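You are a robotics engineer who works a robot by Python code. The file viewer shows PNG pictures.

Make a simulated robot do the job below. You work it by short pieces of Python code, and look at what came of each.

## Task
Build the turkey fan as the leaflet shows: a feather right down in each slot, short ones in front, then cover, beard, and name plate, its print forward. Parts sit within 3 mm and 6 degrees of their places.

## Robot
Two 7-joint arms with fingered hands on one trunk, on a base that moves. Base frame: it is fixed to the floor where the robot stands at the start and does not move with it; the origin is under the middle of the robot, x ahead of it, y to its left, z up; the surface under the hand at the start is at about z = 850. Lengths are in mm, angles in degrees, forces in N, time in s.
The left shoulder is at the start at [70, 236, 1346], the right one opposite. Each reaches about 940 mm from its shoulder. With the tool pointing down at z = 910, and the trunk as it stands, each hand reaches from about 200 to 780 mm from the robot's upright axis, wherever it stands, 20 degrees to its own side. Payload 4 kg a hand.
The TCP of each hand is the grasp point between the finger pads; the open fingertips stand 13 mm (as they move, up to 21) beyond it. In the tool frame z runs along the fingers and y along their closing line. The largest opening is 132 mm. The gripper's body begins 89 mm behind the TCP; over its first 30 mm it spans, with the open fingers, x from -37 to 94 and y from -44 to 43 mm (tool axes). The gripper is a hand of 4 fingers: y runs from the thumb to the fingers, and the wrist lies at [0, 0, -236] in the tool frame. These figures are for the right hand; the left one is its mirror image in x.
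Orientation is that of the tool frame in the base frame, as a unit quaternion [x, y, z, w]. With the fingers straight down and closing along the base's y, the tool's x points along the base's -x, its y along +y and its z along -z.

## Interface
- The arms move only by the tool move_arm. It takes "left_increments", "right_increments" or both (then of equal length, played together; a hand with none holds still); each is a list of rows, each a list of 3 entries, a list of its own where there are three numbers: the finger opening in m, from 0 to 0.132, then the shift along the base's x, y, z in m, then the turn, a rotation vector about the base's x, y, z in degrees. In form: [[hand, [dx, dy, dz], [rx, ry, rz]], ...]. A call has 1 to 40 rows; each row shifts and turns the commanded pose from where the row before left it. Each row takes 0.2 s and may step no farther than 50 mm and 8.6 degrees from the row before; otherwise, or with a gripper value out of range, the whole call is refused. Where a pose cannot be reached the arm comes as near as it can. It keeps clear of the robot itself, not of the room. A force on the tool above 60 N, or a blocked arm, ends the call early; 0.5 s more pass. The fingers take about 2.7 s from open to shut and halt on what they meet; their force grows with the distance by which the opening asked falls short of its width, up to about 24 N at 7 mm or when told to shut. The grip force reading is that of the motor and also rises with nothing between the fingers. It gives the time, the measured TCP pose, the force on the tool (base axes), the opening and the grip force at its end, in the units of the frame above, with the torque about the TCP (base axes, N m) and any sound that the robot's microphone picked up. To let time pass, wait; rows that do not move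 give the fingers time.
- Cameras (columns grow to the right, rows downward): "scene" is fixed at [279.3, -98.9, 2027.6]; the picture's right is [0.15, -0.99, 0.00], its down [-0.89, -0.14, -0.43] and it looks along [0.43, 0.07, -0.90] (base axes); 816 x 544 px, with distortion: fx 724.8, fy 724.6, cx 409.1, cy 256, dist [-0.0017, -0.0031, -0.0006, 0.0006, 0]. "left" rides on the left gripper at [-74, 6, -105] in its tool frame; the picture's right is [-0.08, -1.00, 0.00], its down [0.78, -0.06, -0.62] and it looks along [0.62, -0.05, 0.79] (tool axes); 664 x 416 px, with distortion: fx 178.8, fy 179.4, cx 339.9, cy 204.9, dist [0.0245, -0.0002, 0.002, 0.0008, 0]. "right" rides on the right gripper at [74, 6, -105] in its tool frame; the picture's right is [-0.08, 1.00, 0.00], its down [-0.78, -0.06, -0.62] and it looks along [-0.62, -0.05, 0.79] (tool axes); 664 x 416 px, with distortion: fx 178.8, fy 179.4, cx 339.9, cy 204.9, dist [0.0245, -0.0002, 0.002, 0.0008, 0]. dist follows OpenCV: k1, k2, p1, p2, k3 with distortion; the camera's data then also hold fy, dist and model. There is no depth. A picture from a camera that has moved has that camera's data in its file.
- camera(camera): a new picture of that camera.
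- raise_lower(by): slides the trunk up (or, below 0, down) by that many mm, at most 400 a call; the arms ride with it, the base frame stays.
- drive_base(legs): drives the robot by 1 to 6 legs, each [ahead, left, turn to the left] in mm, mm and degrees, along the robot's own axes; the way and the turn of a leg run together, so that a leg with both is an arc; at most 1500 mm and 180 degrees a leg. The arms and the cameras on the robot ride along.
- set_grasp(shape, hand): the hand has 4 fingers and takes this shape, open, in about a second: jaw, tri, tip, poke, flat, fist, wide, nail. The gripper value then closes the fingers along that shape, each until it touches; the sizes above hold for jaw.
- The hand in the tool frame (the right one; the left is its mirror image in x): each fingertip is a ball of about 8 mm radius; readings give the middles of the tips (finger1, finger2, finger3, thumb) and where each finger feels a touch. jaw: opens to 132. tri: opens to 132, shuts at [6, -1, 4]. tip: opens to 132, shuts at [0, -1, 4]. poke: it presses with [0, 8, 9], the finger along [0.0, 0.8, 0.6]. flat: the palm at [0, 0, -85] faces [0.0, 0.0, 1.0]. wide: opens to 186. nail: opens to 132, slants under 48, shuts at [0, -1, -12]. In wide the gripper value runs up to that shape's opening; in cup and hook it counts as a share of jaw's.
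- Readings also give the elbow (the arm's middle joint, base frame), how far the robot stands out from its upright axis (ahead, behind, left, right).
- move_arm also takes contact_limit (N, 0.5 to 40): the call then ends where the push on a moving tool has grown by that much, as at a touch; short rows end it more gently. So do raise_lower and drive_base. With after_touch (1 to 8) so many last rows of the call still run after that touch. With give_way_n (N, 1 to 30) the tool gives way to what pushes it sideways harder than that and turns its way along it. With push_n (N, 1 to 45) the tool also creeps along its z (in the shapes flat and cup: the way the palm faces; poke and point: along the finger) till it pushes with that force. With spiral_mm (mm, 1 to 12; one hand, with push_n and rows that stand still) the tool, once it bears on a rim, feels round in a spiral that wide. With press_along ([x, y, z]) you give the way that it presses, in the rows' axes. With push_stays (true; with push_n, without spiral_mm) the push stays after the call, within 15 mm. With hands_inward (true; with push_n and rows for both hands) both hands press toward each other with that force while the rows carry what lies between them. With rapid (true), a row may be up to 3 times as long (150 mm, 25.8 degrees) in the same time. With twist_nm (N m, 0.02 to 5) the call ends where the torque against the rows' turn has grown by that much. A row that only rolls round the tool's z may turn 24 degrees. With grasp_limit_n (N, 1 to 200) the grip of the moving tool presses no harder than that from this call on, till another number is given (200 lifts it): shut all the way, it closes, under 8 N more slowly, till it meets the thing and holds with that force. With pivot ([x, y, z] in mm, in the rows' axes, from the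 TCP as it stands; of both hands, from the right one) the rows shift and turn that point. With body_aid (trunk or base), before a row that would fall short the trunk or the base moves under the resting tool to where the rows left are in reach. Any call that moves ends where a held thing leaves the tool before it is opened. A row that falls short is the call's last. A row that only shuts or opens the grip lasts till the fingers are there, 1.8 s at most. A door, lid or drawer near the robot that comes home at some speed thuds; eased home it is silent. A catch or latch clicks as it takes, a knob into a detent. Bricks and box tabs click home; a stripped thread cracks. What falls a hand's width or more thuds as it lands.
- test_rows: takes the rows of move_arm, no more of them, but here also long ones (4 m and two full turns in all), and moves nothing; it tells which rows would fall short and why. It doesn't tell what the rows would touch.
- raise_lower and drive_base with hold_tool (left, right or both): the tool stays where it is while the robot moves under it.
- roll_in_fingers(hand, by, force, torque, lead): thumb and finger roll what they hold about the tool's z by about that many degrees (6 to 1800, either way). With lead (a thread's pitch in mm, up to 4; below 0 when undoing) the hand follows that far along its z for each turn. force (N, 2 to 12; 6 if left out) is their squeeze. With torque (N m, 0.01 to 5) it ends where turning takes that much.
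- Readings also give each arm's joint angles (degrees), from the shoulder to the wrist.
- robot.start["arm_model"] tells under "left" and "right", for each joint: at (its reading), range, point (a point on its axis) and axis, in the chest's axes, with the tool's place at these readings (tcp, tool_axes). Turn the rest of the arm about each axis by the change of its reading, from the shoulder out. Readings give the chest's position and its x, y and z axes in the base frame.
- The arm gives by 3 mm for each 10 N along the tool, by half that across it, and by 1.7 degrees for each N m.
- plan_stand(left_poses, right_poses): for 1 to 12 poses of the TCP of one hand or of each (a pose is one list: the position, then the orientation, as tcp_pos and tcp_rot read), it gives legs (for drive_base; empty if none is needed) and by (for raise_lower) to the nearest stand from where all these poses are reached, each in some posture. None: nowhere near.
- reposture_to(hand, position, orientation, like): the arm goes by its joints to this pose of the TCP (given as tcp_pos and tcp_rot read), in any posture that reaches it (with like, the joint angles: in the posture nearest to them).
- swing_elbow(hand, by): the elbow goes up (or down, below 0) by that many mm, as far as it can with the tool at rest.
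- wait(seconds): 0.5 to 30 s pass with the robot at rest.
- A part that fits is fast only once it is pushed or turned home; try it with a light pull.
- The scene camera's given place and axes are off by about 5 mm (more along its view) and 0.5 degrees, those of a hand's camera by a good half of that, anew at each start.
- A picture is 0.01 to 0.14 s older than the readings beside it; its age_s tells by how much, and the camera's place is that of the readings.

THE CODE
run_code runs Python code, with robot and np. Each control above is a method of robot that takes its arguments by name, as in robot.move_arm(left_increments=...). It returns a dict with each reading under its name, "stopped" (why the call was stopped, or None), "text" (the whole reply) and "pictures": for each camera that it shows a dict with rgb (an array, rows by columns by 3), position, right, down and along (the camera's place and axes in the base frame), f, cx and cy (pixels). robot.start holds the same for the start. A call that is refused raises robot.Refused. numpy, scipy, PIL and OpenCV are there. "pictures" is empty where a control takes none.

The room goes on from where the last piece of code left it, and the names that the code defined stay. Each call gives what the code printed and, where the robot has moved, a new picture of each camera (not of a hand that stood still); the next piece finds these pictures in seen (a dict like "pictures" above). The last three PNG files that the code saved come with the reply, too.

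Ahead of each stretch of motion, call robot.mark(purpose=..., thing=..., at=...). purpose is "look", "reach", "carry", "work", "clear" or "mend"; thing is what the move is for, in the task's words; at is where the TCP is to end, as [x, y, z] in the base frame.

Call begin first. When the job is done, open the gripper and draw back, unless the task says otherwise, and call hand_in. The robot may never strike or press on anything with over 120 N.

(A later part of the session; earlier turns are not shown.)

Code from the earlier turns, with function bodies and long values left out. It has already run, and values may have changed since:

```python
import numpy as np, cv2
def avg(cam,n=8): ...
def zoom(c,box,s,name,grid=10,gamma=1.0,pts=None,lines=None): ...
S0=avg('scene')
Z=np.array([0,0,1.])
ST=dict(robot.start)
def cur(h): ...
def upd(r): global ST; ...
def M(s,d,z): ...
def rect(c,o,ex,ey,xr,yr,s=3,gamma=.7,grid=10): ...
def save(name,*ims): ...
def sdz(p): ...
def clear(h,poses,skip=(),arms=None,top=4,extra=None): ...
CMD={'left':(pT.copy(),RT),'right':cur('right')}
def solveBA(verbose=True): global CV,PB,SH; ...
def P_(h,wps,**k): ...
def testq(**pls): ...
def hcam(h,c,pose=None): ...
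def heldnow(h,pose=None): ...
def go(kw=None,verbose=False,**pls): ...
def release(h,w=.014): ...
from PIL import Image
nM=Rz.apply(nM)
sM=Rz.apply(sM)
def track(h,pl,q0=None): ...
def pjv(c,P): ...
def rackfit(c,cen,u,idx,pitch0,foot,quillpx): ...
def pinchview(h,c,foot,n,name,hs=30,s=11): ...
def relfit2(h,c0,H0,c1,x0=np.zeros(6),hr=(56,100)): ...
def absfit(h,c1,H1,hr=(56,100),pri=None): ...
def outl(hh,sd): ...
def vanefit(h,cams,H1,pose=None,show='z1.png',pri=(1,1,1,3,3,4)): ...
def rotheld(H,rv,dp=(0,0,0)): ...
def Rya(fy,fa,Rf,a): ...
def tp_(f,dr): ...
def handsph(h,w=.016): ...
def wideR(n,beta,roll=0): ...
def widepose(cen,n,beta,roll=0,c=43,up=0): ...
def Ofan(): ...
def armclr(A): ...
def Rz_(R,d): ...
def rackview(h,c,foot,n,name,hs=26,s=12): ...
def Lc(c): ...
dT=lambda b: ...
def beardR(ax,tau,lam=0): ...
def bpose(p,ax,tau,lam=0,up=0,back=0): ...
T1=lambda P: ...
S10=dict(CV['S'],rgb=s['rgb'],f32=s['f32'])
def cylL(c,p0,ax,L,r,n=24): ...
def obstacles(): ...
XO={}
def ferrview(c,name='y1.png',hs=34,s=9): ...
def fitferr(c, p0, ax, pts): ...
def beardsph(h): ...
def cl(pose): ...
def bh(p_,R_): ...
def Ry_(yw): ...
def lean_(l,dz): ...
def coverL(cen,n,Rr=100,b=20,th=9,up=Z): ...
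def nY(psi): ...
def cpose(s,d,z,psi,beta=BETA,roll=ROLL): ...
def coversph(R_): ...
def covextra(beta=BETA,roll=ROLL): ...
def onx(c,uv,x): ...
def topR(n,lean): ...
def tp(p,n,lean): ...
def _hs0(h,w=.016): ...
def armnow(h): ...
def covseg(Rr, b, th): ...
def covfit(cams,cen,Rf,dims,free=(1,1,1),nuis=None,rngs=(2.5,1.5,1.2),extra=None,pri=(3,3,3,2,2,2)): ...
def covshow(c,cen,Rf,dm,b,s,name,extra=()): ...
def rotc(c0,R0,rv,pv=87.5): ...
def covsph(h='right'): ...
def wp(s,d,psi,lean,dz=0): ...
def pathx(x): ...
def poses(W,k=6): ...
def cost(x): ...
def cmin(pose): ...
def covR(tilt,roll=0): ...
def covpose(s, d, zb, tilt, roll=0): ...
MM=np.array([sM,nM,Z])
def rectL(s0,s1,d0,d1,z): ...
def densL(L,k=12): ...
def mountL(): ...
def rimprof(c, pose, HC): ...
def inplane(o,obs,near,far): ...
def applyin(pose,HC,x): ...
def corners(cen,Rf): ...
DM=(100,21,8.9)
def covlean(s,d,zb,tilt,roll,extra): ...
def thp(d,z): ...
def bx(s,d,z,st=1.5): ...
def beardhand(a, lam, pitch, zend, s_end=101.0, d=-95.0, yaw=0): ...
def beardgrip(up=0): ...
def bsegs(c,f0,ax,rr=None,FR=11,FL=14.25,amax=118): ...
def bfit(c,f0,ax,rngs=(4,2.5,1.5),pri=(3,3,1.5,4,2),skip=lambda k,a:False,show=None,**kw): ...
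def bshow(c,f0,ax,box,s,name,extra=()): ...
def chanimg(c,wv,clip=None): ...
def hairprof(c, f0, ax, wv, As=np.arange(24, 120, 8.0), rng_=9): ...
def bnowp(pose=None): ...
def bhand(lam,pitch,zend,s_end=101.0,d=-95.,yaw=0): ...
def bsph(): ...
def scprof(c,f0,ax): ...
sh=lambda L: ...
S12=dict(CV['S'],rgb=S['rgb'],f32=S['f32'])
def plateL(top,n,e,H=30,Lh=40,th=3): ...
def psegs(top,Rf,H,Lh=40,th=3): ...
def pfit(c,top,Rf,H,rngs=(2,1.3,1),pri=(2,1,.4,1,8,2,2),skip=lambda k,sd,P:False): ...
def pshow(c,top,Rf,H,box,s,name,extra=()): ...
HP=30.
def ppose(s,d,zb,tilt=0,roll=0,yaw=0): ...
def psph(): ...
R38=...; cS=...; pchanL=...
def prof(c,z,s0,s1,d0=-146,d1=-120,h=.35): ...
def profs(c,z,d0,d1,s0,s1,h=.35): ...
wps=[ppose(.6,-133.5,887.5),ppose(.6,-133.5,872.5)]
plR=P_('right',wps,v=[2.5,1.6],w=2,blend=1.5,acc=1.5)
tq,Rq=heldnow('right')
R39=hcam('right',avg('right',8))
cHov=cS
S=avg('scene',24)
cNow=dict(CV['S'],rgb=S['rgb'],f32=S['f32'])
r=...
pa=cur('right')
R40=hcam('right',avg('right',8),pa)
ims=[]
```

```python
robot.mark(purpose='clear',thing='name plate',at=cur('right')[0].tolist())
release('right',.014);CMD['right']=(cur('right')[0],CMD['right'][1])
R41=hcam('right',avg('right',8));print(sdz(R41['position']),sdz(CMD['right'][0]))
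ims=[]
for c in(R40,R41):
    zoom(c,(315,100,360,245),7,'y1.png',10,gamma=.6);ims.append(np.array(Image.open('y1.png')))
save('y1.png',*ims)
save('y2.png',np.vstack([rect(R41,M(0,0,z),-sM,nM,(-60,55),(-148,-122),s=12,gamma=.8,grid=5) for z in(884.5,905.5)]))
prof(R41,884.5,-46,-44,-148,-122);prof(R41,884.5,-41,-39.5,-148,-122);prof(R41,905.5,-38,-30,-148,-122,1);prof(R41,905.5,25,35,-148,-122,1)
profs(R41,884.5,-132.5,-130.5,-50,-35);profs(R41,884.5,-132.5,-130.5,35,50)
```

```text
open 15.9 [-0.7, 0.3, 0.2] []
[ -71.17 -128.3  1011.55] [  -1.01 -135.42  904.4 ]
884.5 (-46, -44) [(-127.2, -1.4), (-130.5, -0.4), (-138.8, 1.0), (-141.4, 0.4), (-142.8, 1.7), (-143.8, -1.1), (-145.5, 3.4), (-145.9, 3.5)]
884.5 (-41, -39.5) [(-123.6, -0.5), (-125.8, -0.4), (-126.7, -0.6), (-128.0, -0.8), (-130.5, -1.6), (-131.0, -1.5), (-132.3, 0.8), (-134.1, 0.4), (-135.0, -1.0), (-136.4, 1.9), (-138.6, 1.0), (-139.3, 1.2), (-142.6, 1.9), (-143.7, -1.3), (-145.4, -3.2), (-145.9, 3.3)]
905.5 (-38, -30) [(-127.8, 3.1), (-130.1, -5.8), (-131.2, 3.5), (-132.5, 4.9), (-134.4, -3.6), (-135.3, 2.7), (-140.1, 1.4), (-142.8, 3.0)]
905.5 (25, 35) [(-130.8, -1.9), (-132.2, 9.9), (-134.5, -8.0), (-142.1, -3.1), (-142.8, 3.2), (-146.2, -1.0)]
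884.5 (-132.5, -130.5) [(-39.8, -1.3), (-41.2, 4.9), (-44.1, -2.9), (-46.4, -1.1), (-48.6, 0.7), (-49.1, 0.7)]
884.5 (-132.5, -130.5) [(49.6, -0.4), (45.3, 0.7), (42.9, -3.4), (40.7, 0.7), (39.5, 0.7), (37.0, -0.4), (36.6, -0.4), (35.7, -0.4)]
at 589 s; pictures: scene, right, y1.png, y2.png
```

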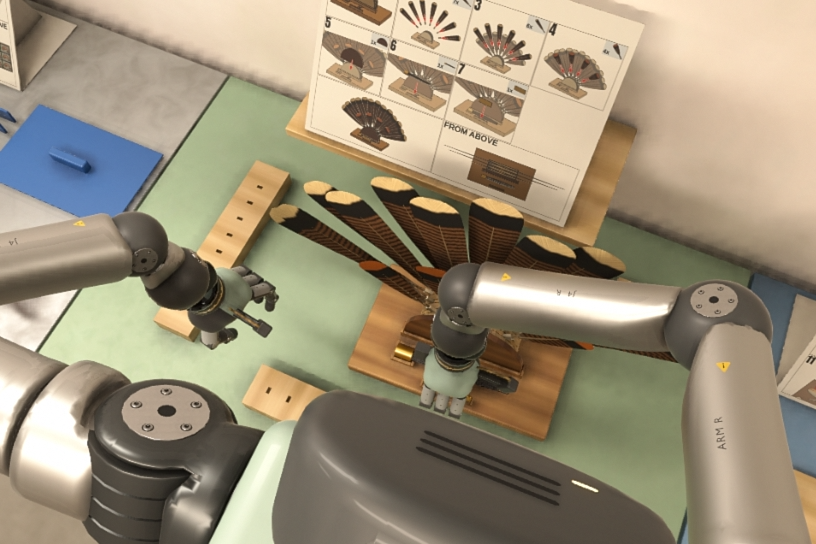

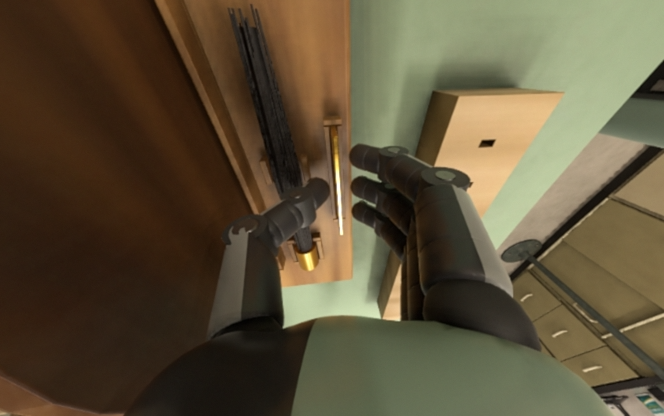

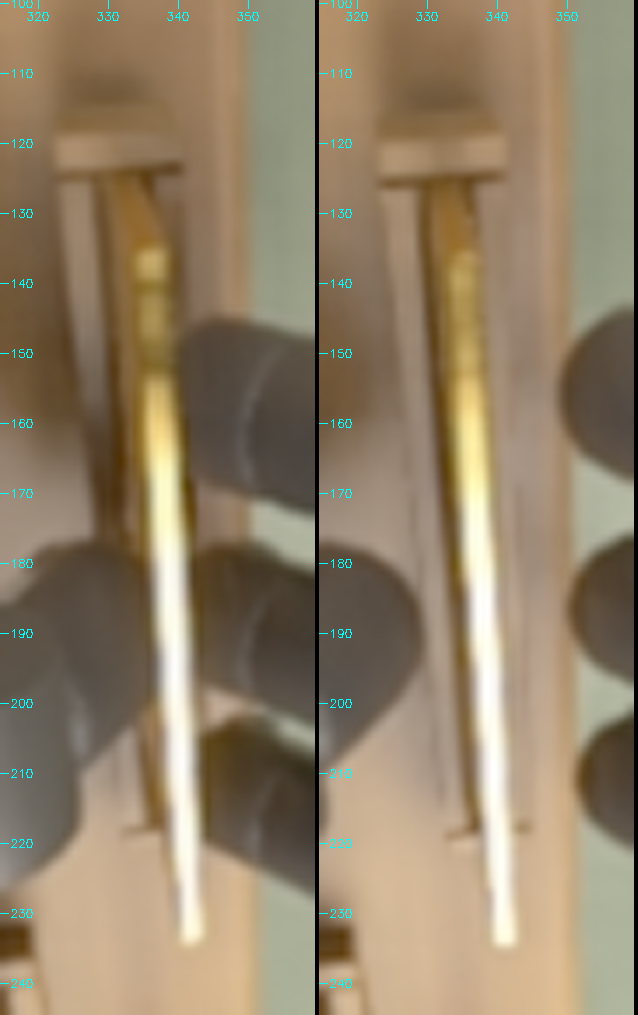

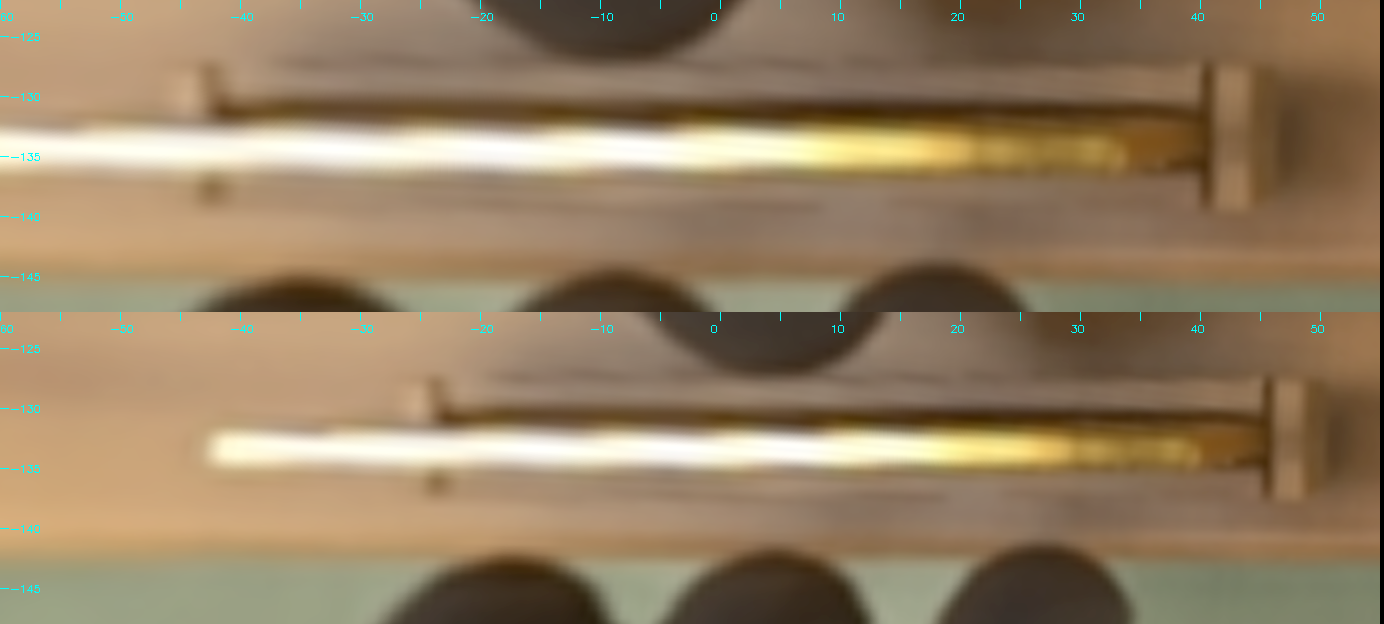

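```python
XO['plate']=bx((-40,40),(-135,-132),(885,906),2)
p,R=CMD['right'];parkR=tp(M(-270,-235,1000),nY(12),6)
wps=[(p+Z*24-nM*1,R,.016),(p+Z*55-nM*35-sM*25,R,.03),(*parkR,.05)]
plR=P_('right',wps,v=[7,18,28],w=3,blend=14);print(len(plR))
As=track('right',plR);clear('right',plR,arms=As,top=6)
if testq(right=plR):
    robot.mark(purpose='clear',thing='name plate',at=parkR[0].tolist())
    r=go(right=plR)
S=avg('scene',16);S13=dict(CV['S'],rgb=S['rgb'],f32=S['f32']);R42=hcam('right',avg('right',8))
zoom(S13,(340,270,590,440),6,'y1.png',0,gamma=.75)
zoom(R42,(150,60,450,300),5,'y2.png',0,gamma=.7)
```

```text
20
right track margins [17, 17, 17, 17, 17, 18, 19, 19, 19, 20, 21, 21, 19, 14, 10, 6, 3, 0, -19, -24] end q [  90.   40. -129.  144.  -65.  -37.   -4.]
right clear [('plate', 2.6, 2, 45), ('pchan', 8.1, 0, 45), ('beard', 8.8, 0, 46), ('pocket', 9.9, 0, 45), ('cover_', 11.8, 0, 56), ('btop', 16.6, 0, 45)]
['right hand would fall short: row 18 (row 18: joint 4, 5 at its end (1 is at the shoulder); short by 15.0 mm and 1.0 degrees; the last pose is in reach with the trunk moved by -450.0 mm; with body_aid the robot looks for a place from which the rows are in reach)']
at 589 s; pictures: scene, y1.png, y2.png
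```

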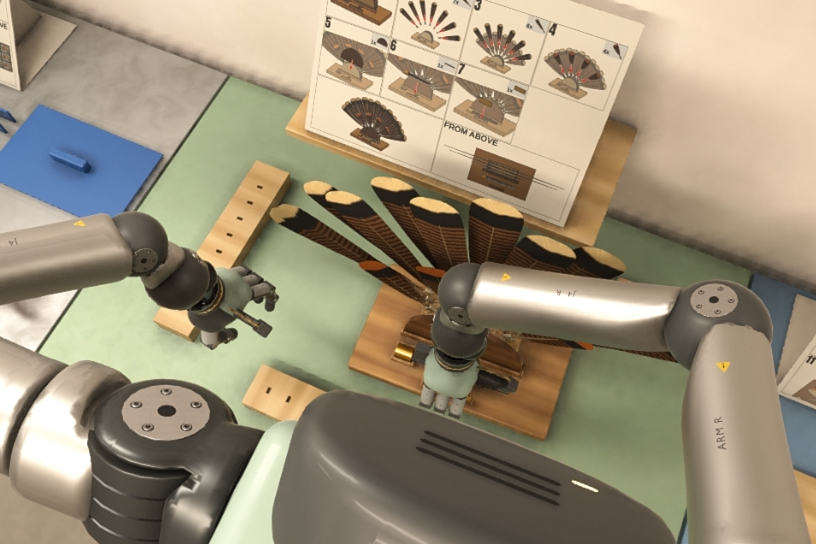

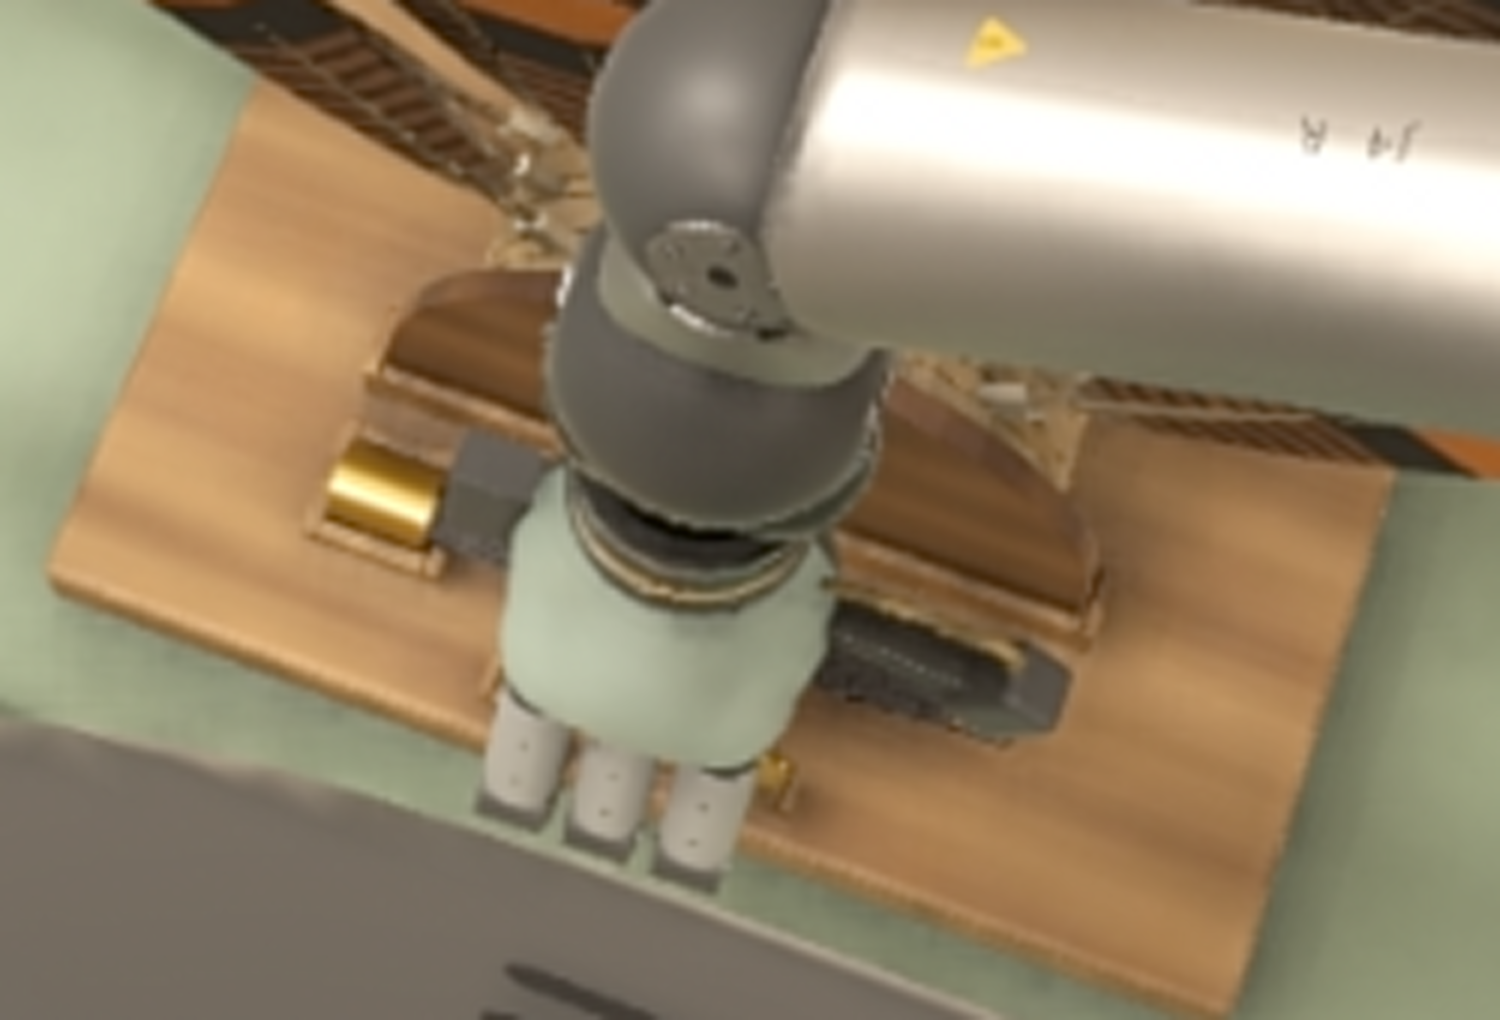

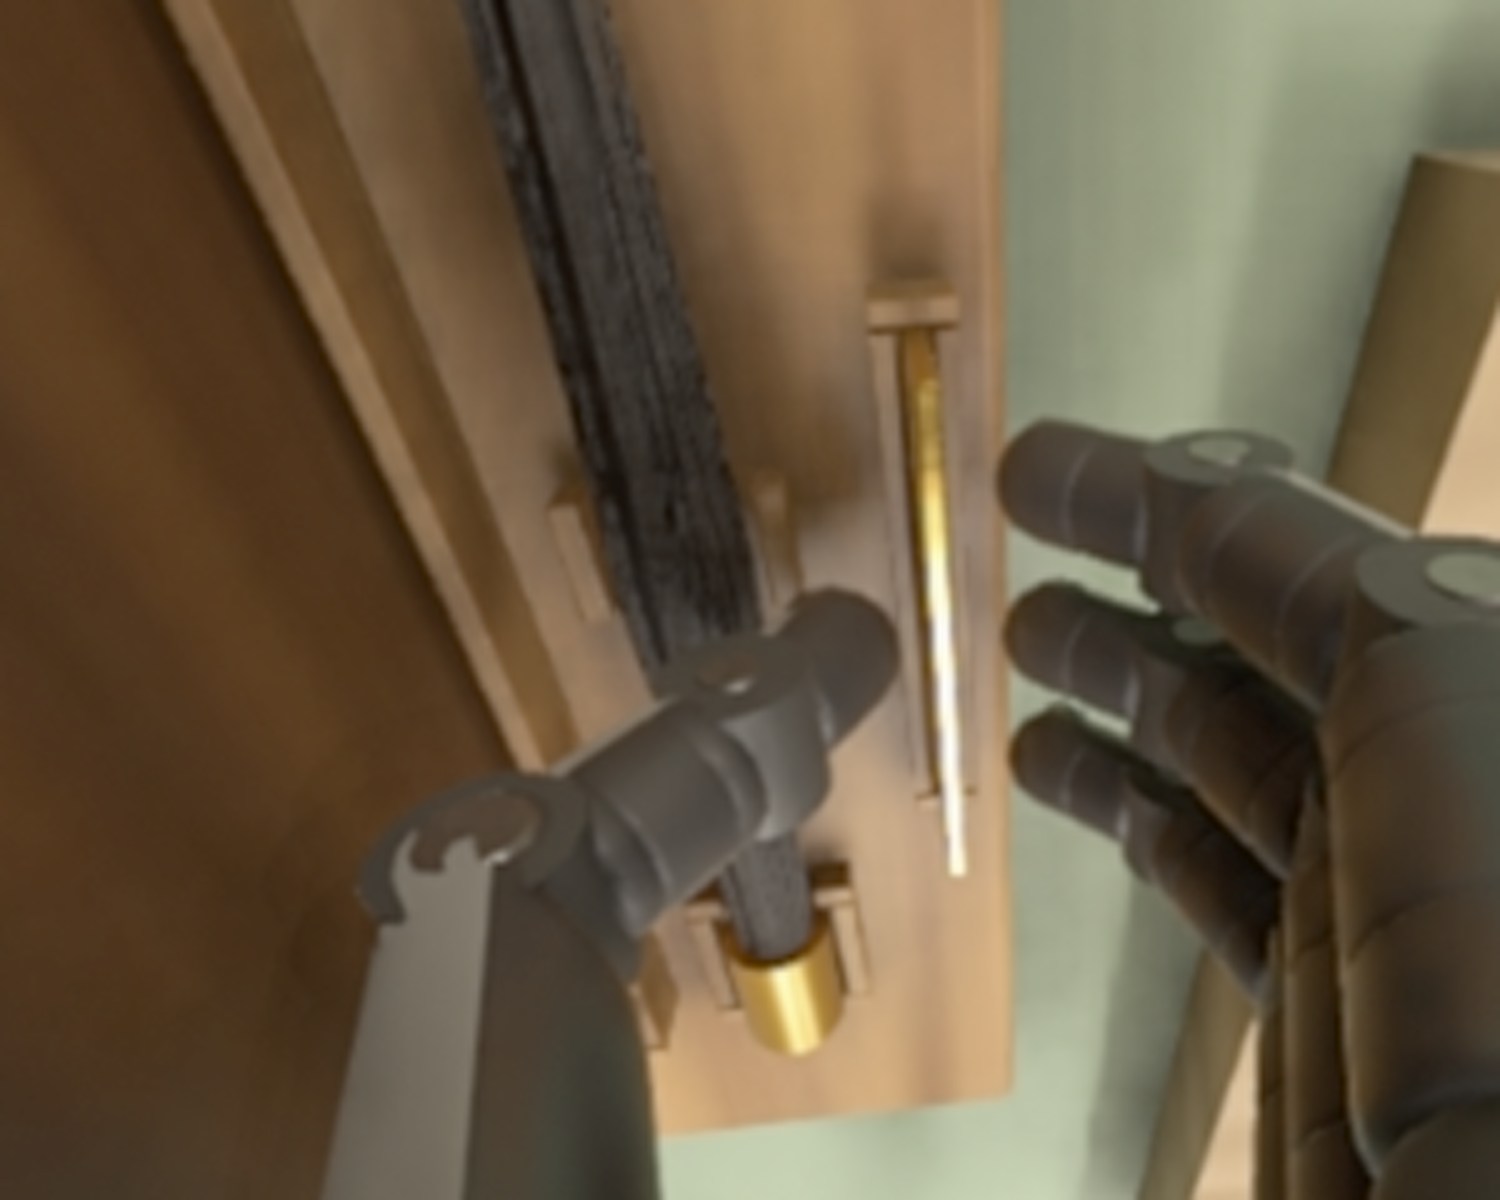

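```python
parkR=tp(M(-290,-175,975),nY(0),0)
wps=[(p+Z*24,R,.016),(p+Z*50-nM*22-sM*25,R,.03),(*parkR,.05)]
plR=P_('right',wps,v=[7,18,28],w=3,blend=14);print(len(plR))
As=track('right',plR);clear('right',plR,arms=As,top=6)
if testq(right=plR):
    robot.mark(purpose='clear',thing='name plate',at=parkR[0].tolist())
    r=go(right=plR)
S=avg('scene',16);S13=dict(CV['S'],rgb=S['rgb'],f32=S['f32']);R42=hcam('right',avg('right',8))
zoom(S13,(340,270,590,440),6,'y1.png',0,gamma=.75)
zoom(R42,(100,150,400,390),5,'y2.png',0,gamma=.7)
```

```text
19
right track margins [17, 17, 17, 17, 17, 18, 19, 19, 20, 21, 22, 23, 23, 20, 17, 15, 14, 13, 13] end q [  90.   46. -125.  131.  -62.  -22.  -10.]
right clear [('plate', 2.7, 2, 45), ('pchan', 8.1, 0, 45), ('beard', 8.8, 0, 46), ('pocket', 9.9, 0, 45), ('cover_', 11.5, 3, 56), ('btop', 16.6, 0, 45)]
['every row is in reach']
right rows 18 err [-3.09 -1.89 -0.7 ] [0.2  0.3  0.11]
stopped: None clock 593.0
right pos [481.4, -387.2, 978.6] rot [-0.624, 0.782, 0.003, -0.001] F [0.4, -0.7, 0.1] w 49.4 gf 0.1 q [88.7, 46.6, -124.0, 131.7, -62.8, -22.9, -10.8] elbow [429.0, -638.9, 1415.9]
at 593 s; pictures: scene, right, y1.png, y2.png
```

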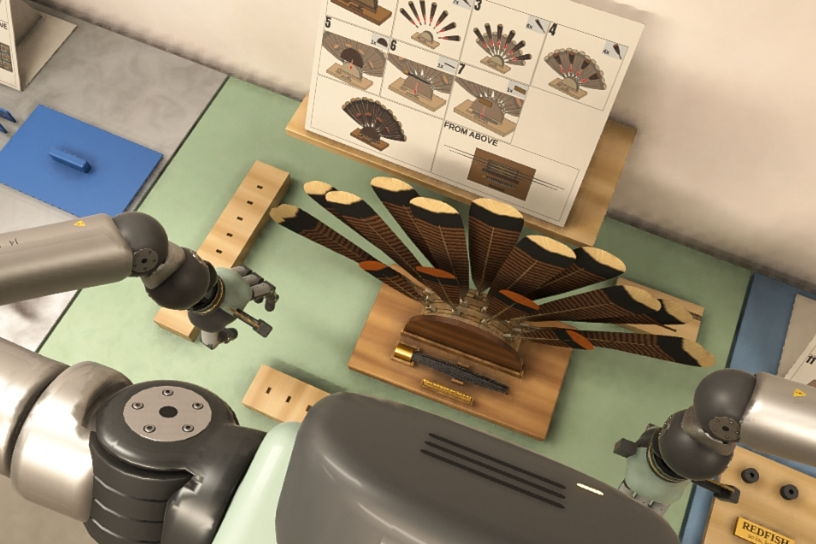

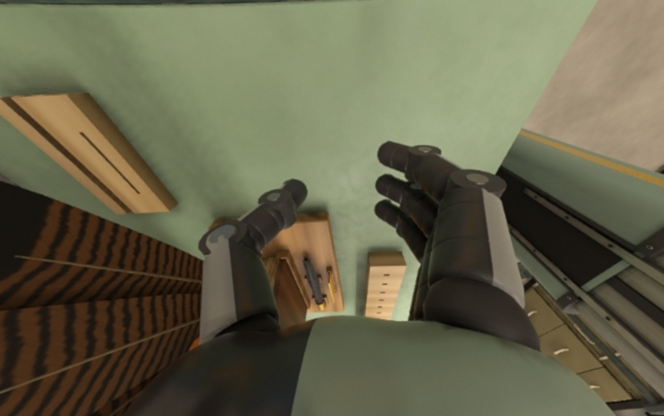

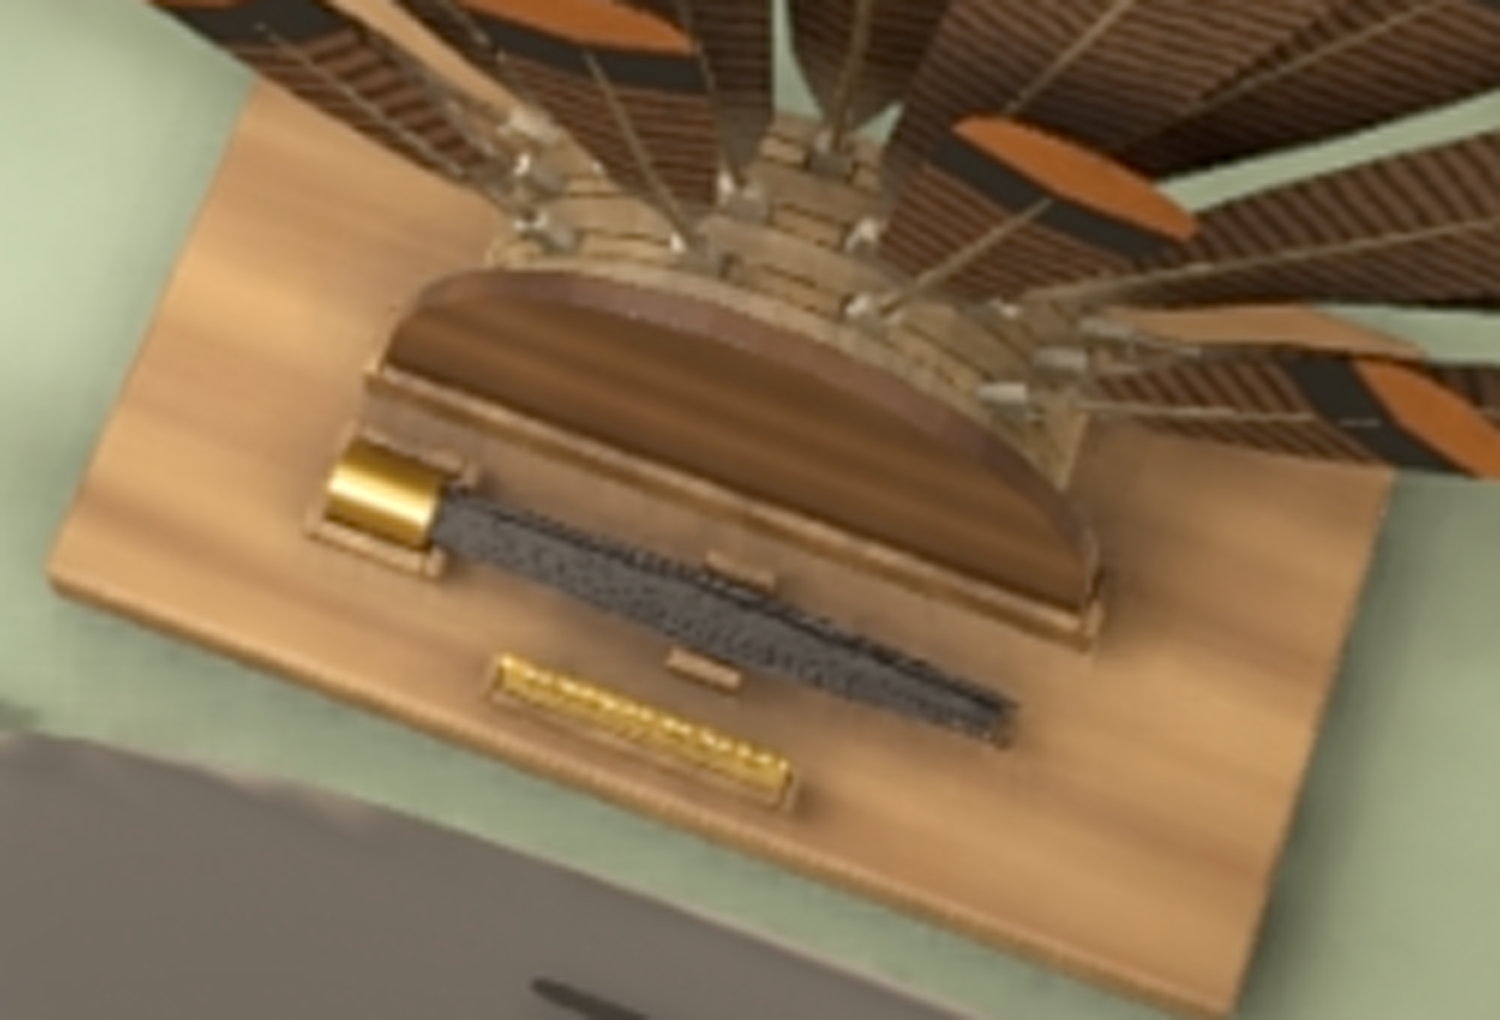

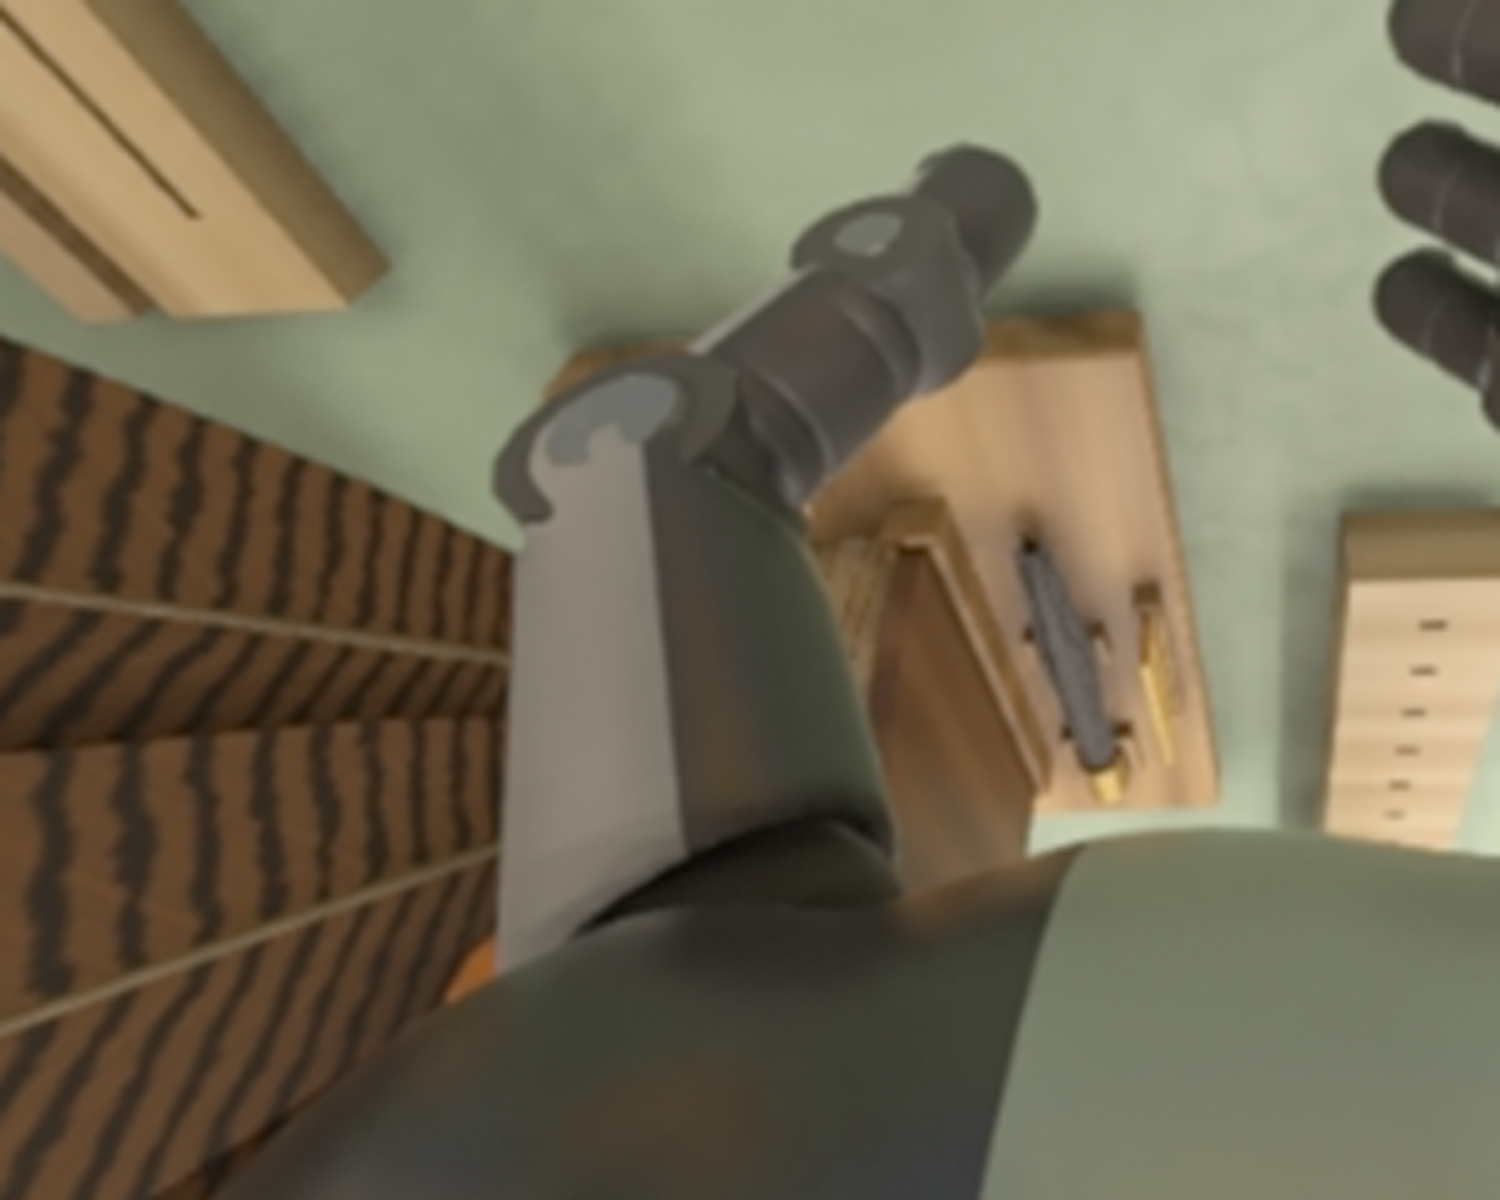

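```python
def gr(c): return c['rgb'].astype(np.float32)
def diffim(a,b):
    A,B=gr(a),gr(b);k=np.median(A/(B+1),axis=(0,1));return np.clip(abs(A-B*k)*3,0,255).astype(np.uint8)
save('y1.png',cv2.resize(np.vstack([diffim(S13,S10)[120:460,130:760],diffim(S13,S0)[0:544,130:760][:460]]),None,fx=2,fy=2))
def shiftat(a,b,u,v,h=9):
    A=cv2.cvtColor(a['rgb'],cv2.COLOR_RGB2GRAY).astype(np.float32);B=cv2.cvtColor(b['rgb'],cv2.COLOR_RGB2GRAY).astype(np.float32)
    T=cv2.resize(A[v-h:v+h,u-h:u+h],None,fx=6,fy=6,interpolation=cv2.INTER_CUBIC);I=cv2.resize(B[v-h-4:v+h+4,u-h-4:u+h+4],None,fx=6,fy=6,interpolation=cv2.INTER_CUBIC)
    m=cv2.matchTemplate(I,T,cv2.TM_CCOEFF_NORMED);j,i=np.unravel_index(m.argmax(),m.shape);return (round((i-24)/6,1),round((j-24)/6,1),round(float(m.max()),2))
tips=[(284,213),(316,188),(343,198),(392,185),(435,207),(497,208),(549,247),(600,259),(638,297),(676,312),(699,355),(373,267),(435,274),(519,300),(579,339)]
print('feather tips vs S10',[shiftat(S13,S10,*t) for t in tips])
print('mount corners',[shiftat(S13,S10,*t) for t in((350,366),(545,436))])
print('vs start: leaflet',shiftat(S13,S0,470,135,14),'holder',shiftat(S13,S0,699,310,7),'rack1',shiftat(S13,S0,258,165,8),'rack2',shiftat(S13,S0,263,369,6),'blue lid',shiftat(S13,S0,70,160,14))
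a_,b_,dm=covfit([S13],M(0,-56.3,898),covR(0),DM,free=(0,0,0),nuis=[0],rngs=(2.5,1.5,1.2),pri=(.5,3,.7,1,3,1))
scprof(S13,M(87,-95,884),-sM)
save('y2.png',rect(S13,M(0,-135,0),-sM,Z,(-55,55),(868,925),s=10,gamma=.8,grid=0),rect(dict(CV['S'],rgb=S0['rgb']),M(-284,104.5,-14),-sM,Z,(-55,55),(868,925),s=10,gamma=.8,grid=0))
```

```text
feather tips vs S10 [(np.float64(0.0), np.float64(0.2), 0.99), (np.float64(0.0), np.float64(0.0), 0.98), (np.float64(-0.7), np.float64(0.2), 0.92), (np.float64(0.2), np.float64(0.0), 0.99), (np.float64(0.2), np.float64(0.2), 1.0), (np.float64(0.0), np.float64(0.0), 1.0), (np.float64(0.0), np.float64(0.0), 1.0), (np.float64(0.2), np.float64(0.2), 1.0), (np.float64(0.2), np.float64(0.7), 0.97), (np.float64(0.0), np.float64(0.8), 0.92), (np.float64(0.0), np.float64(0.3), 0.98), (np.float64(-0.2), np.float64(0.0), 0.91), (np.float64(-0.3), np.float64(0.0), 0.93), (np.float64(0.2), np.float64(0.0), 0.99), (np.float64(-0.5), np.float64(-0.3), 0.99)]
mount corners [(np.float64(0.0), np.float64(-0.3), 0.98), (np.float64(0.2), np.float64(0.2), 0.94)]
vs start: leaflet (np.float64(0.0), np.float64(0.0), 1.0) holder (np.float64(0.3), np.float64(0.8), 0.6) rack1 (np.float64(4.0), np.float64(1.5), 0.39) rack2 (np.float64(-1.3), np.float64(4.0), 0.23) blue lid (np.float64(0.0), np.float64(0.0), 1.0)
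n [45] centre [  0.62 -56.56 897.86] rot n,t,e [ 0.36 -0.72  0.08] dims [100.   21.    8.9] sd [0.38 0.27 0.63 0.93 0.25 0.15 2.   2.   2.  ] rms 0.7 offs [[0.0, 0.0, 0.0]]
[ 0.   -0.96 -0.29] [[ 65.    80.   125.   140.   155.   168.  ]
 [  9.6    9.97   8.95   8.32   7.55   6.8 ]
 [  0.9    0.98   0.9    1.08   1.     0.8 ]]
at 593 s; pictures: y1.png
```

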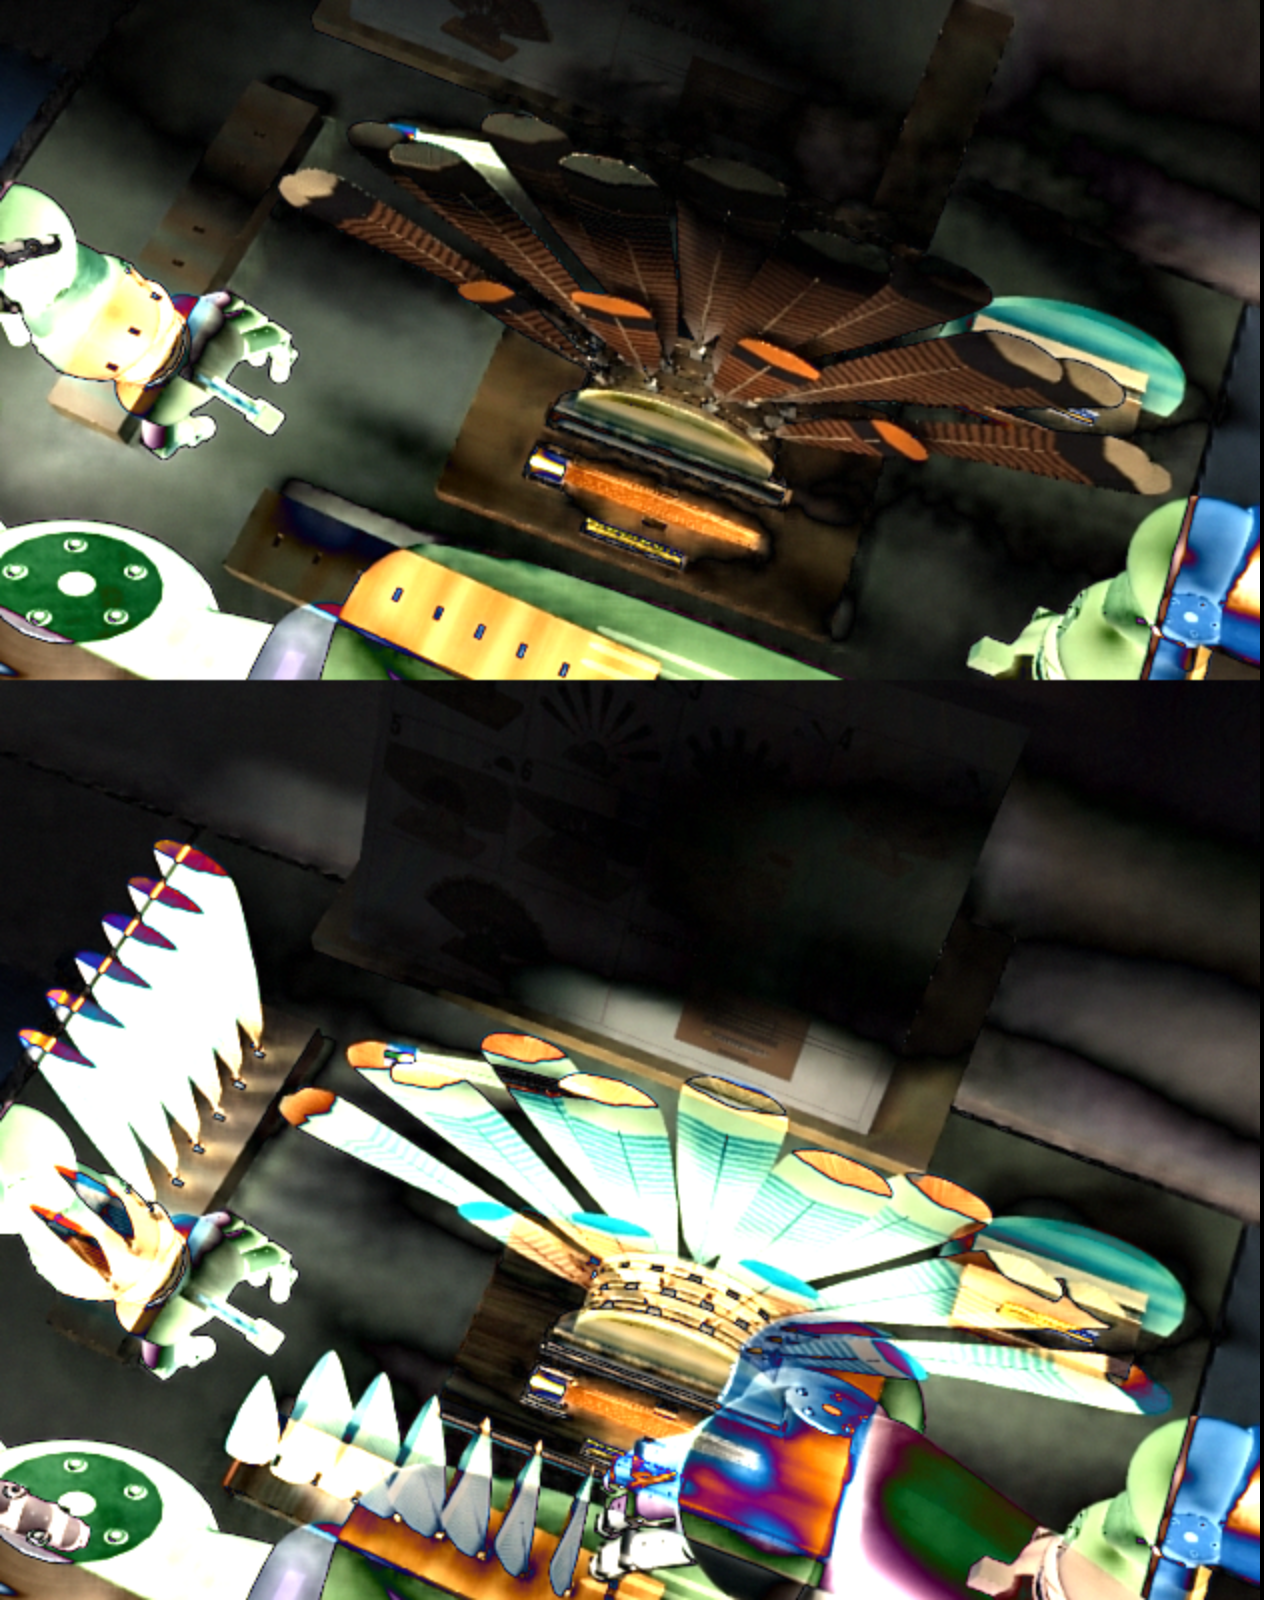

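```python
i1=rect(S13,M(0,-135,0),-sM,Z,(-55,55),(868,925),s=10,gamma=.8,grid=0)
i2=rect(dict(CV['S'],rgb=S0['rgb']),M(-284,104.5,-14),-sM,Z,(-55,55),(868,925),s=10,gamma=.8,grid=0)
Image.fromarray(np.vstack([i1,i2])).save('final_plate.png')
zoom(S13,(250,0,740,450),3,'final_all.png',0,gamma=.8)
print(ST['left_grip_width'],ST['right_grip_width'],sdz(cur('left')[0]),sdz(cur('right')[0]))
```

```text
49.0 49.4 [ 324.88 -161.07  988.8 ] [-292.47 -178.63  978.6 ]
at 593 s; pictures: final_plate.png, final_all.png
```

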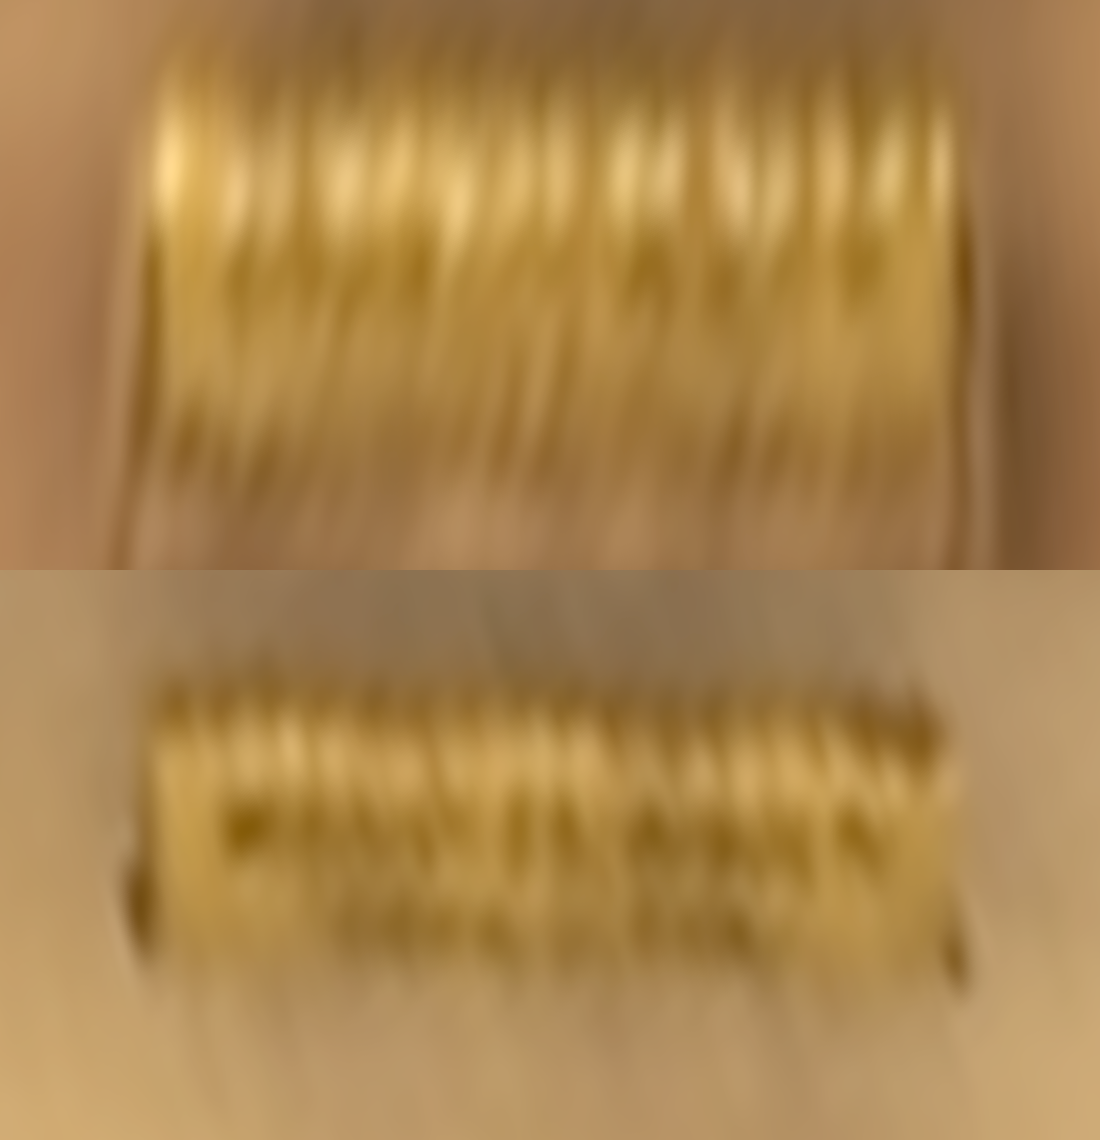

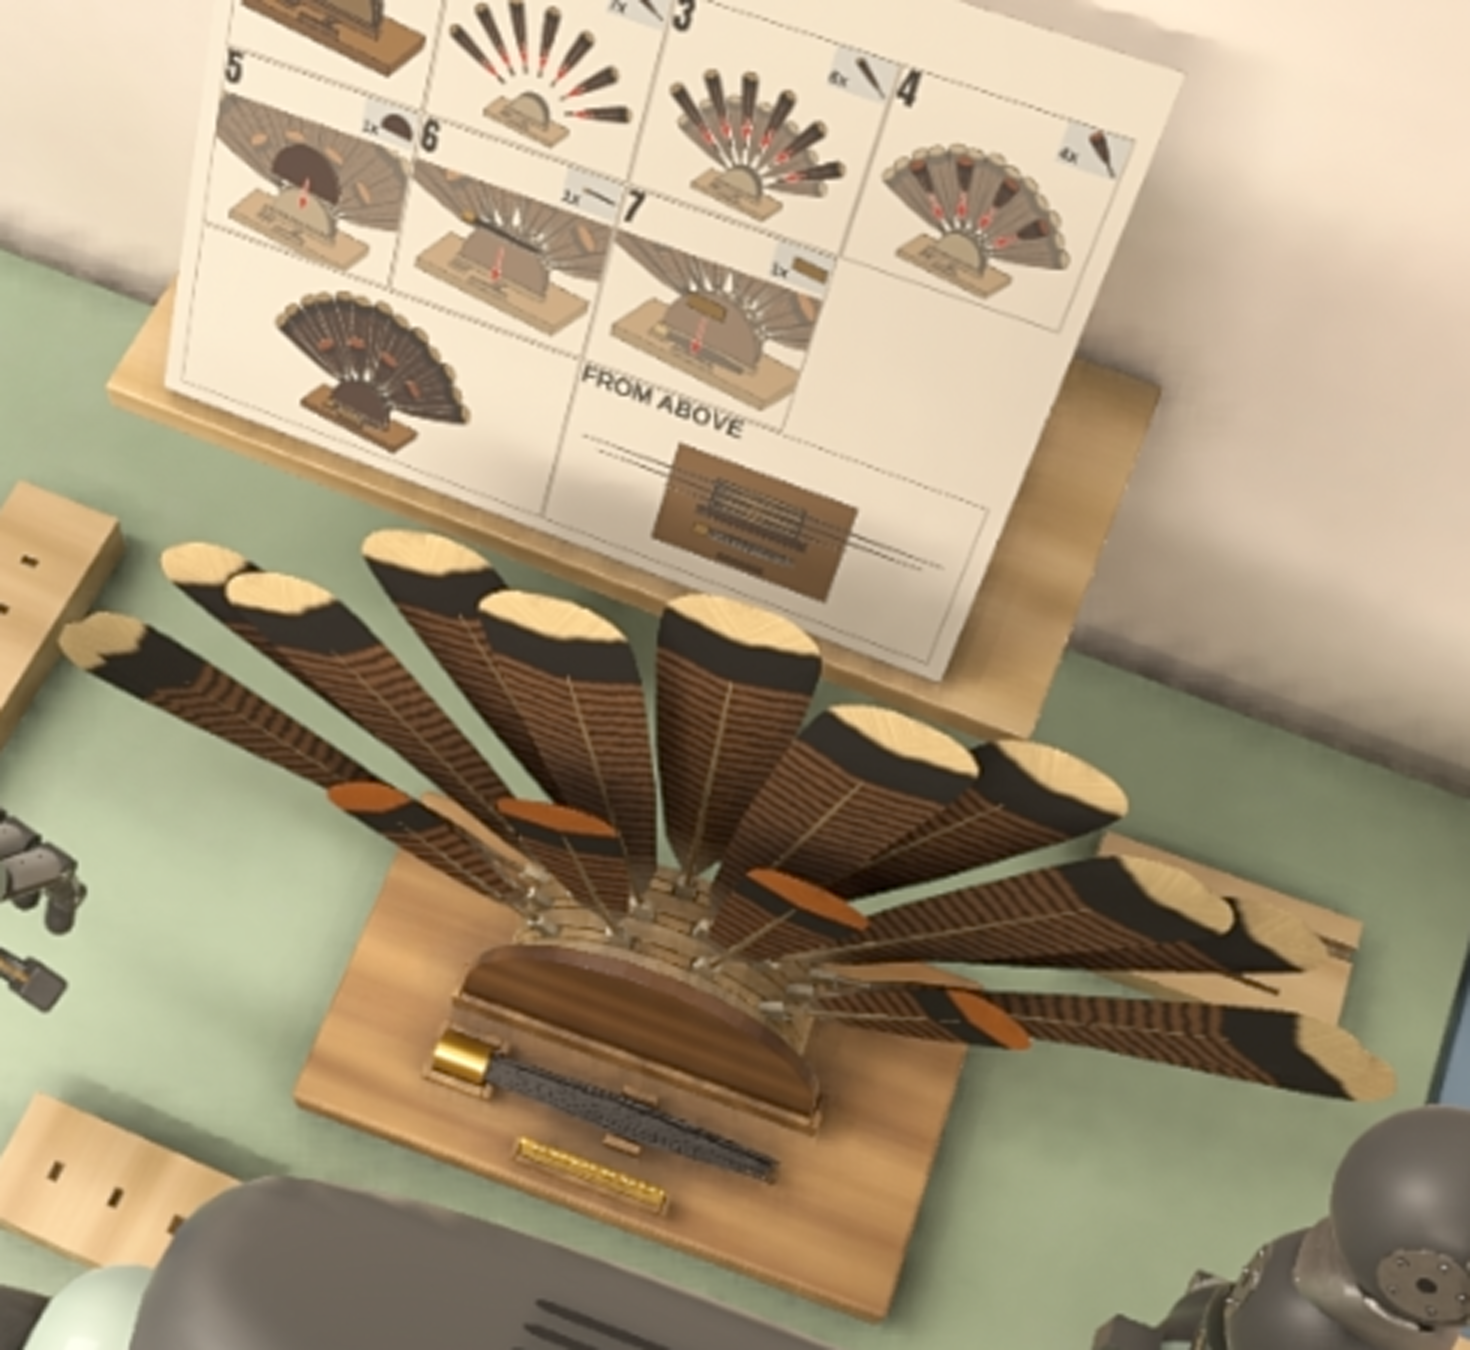

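Request:
hand_in()

```text
Handed in.
```

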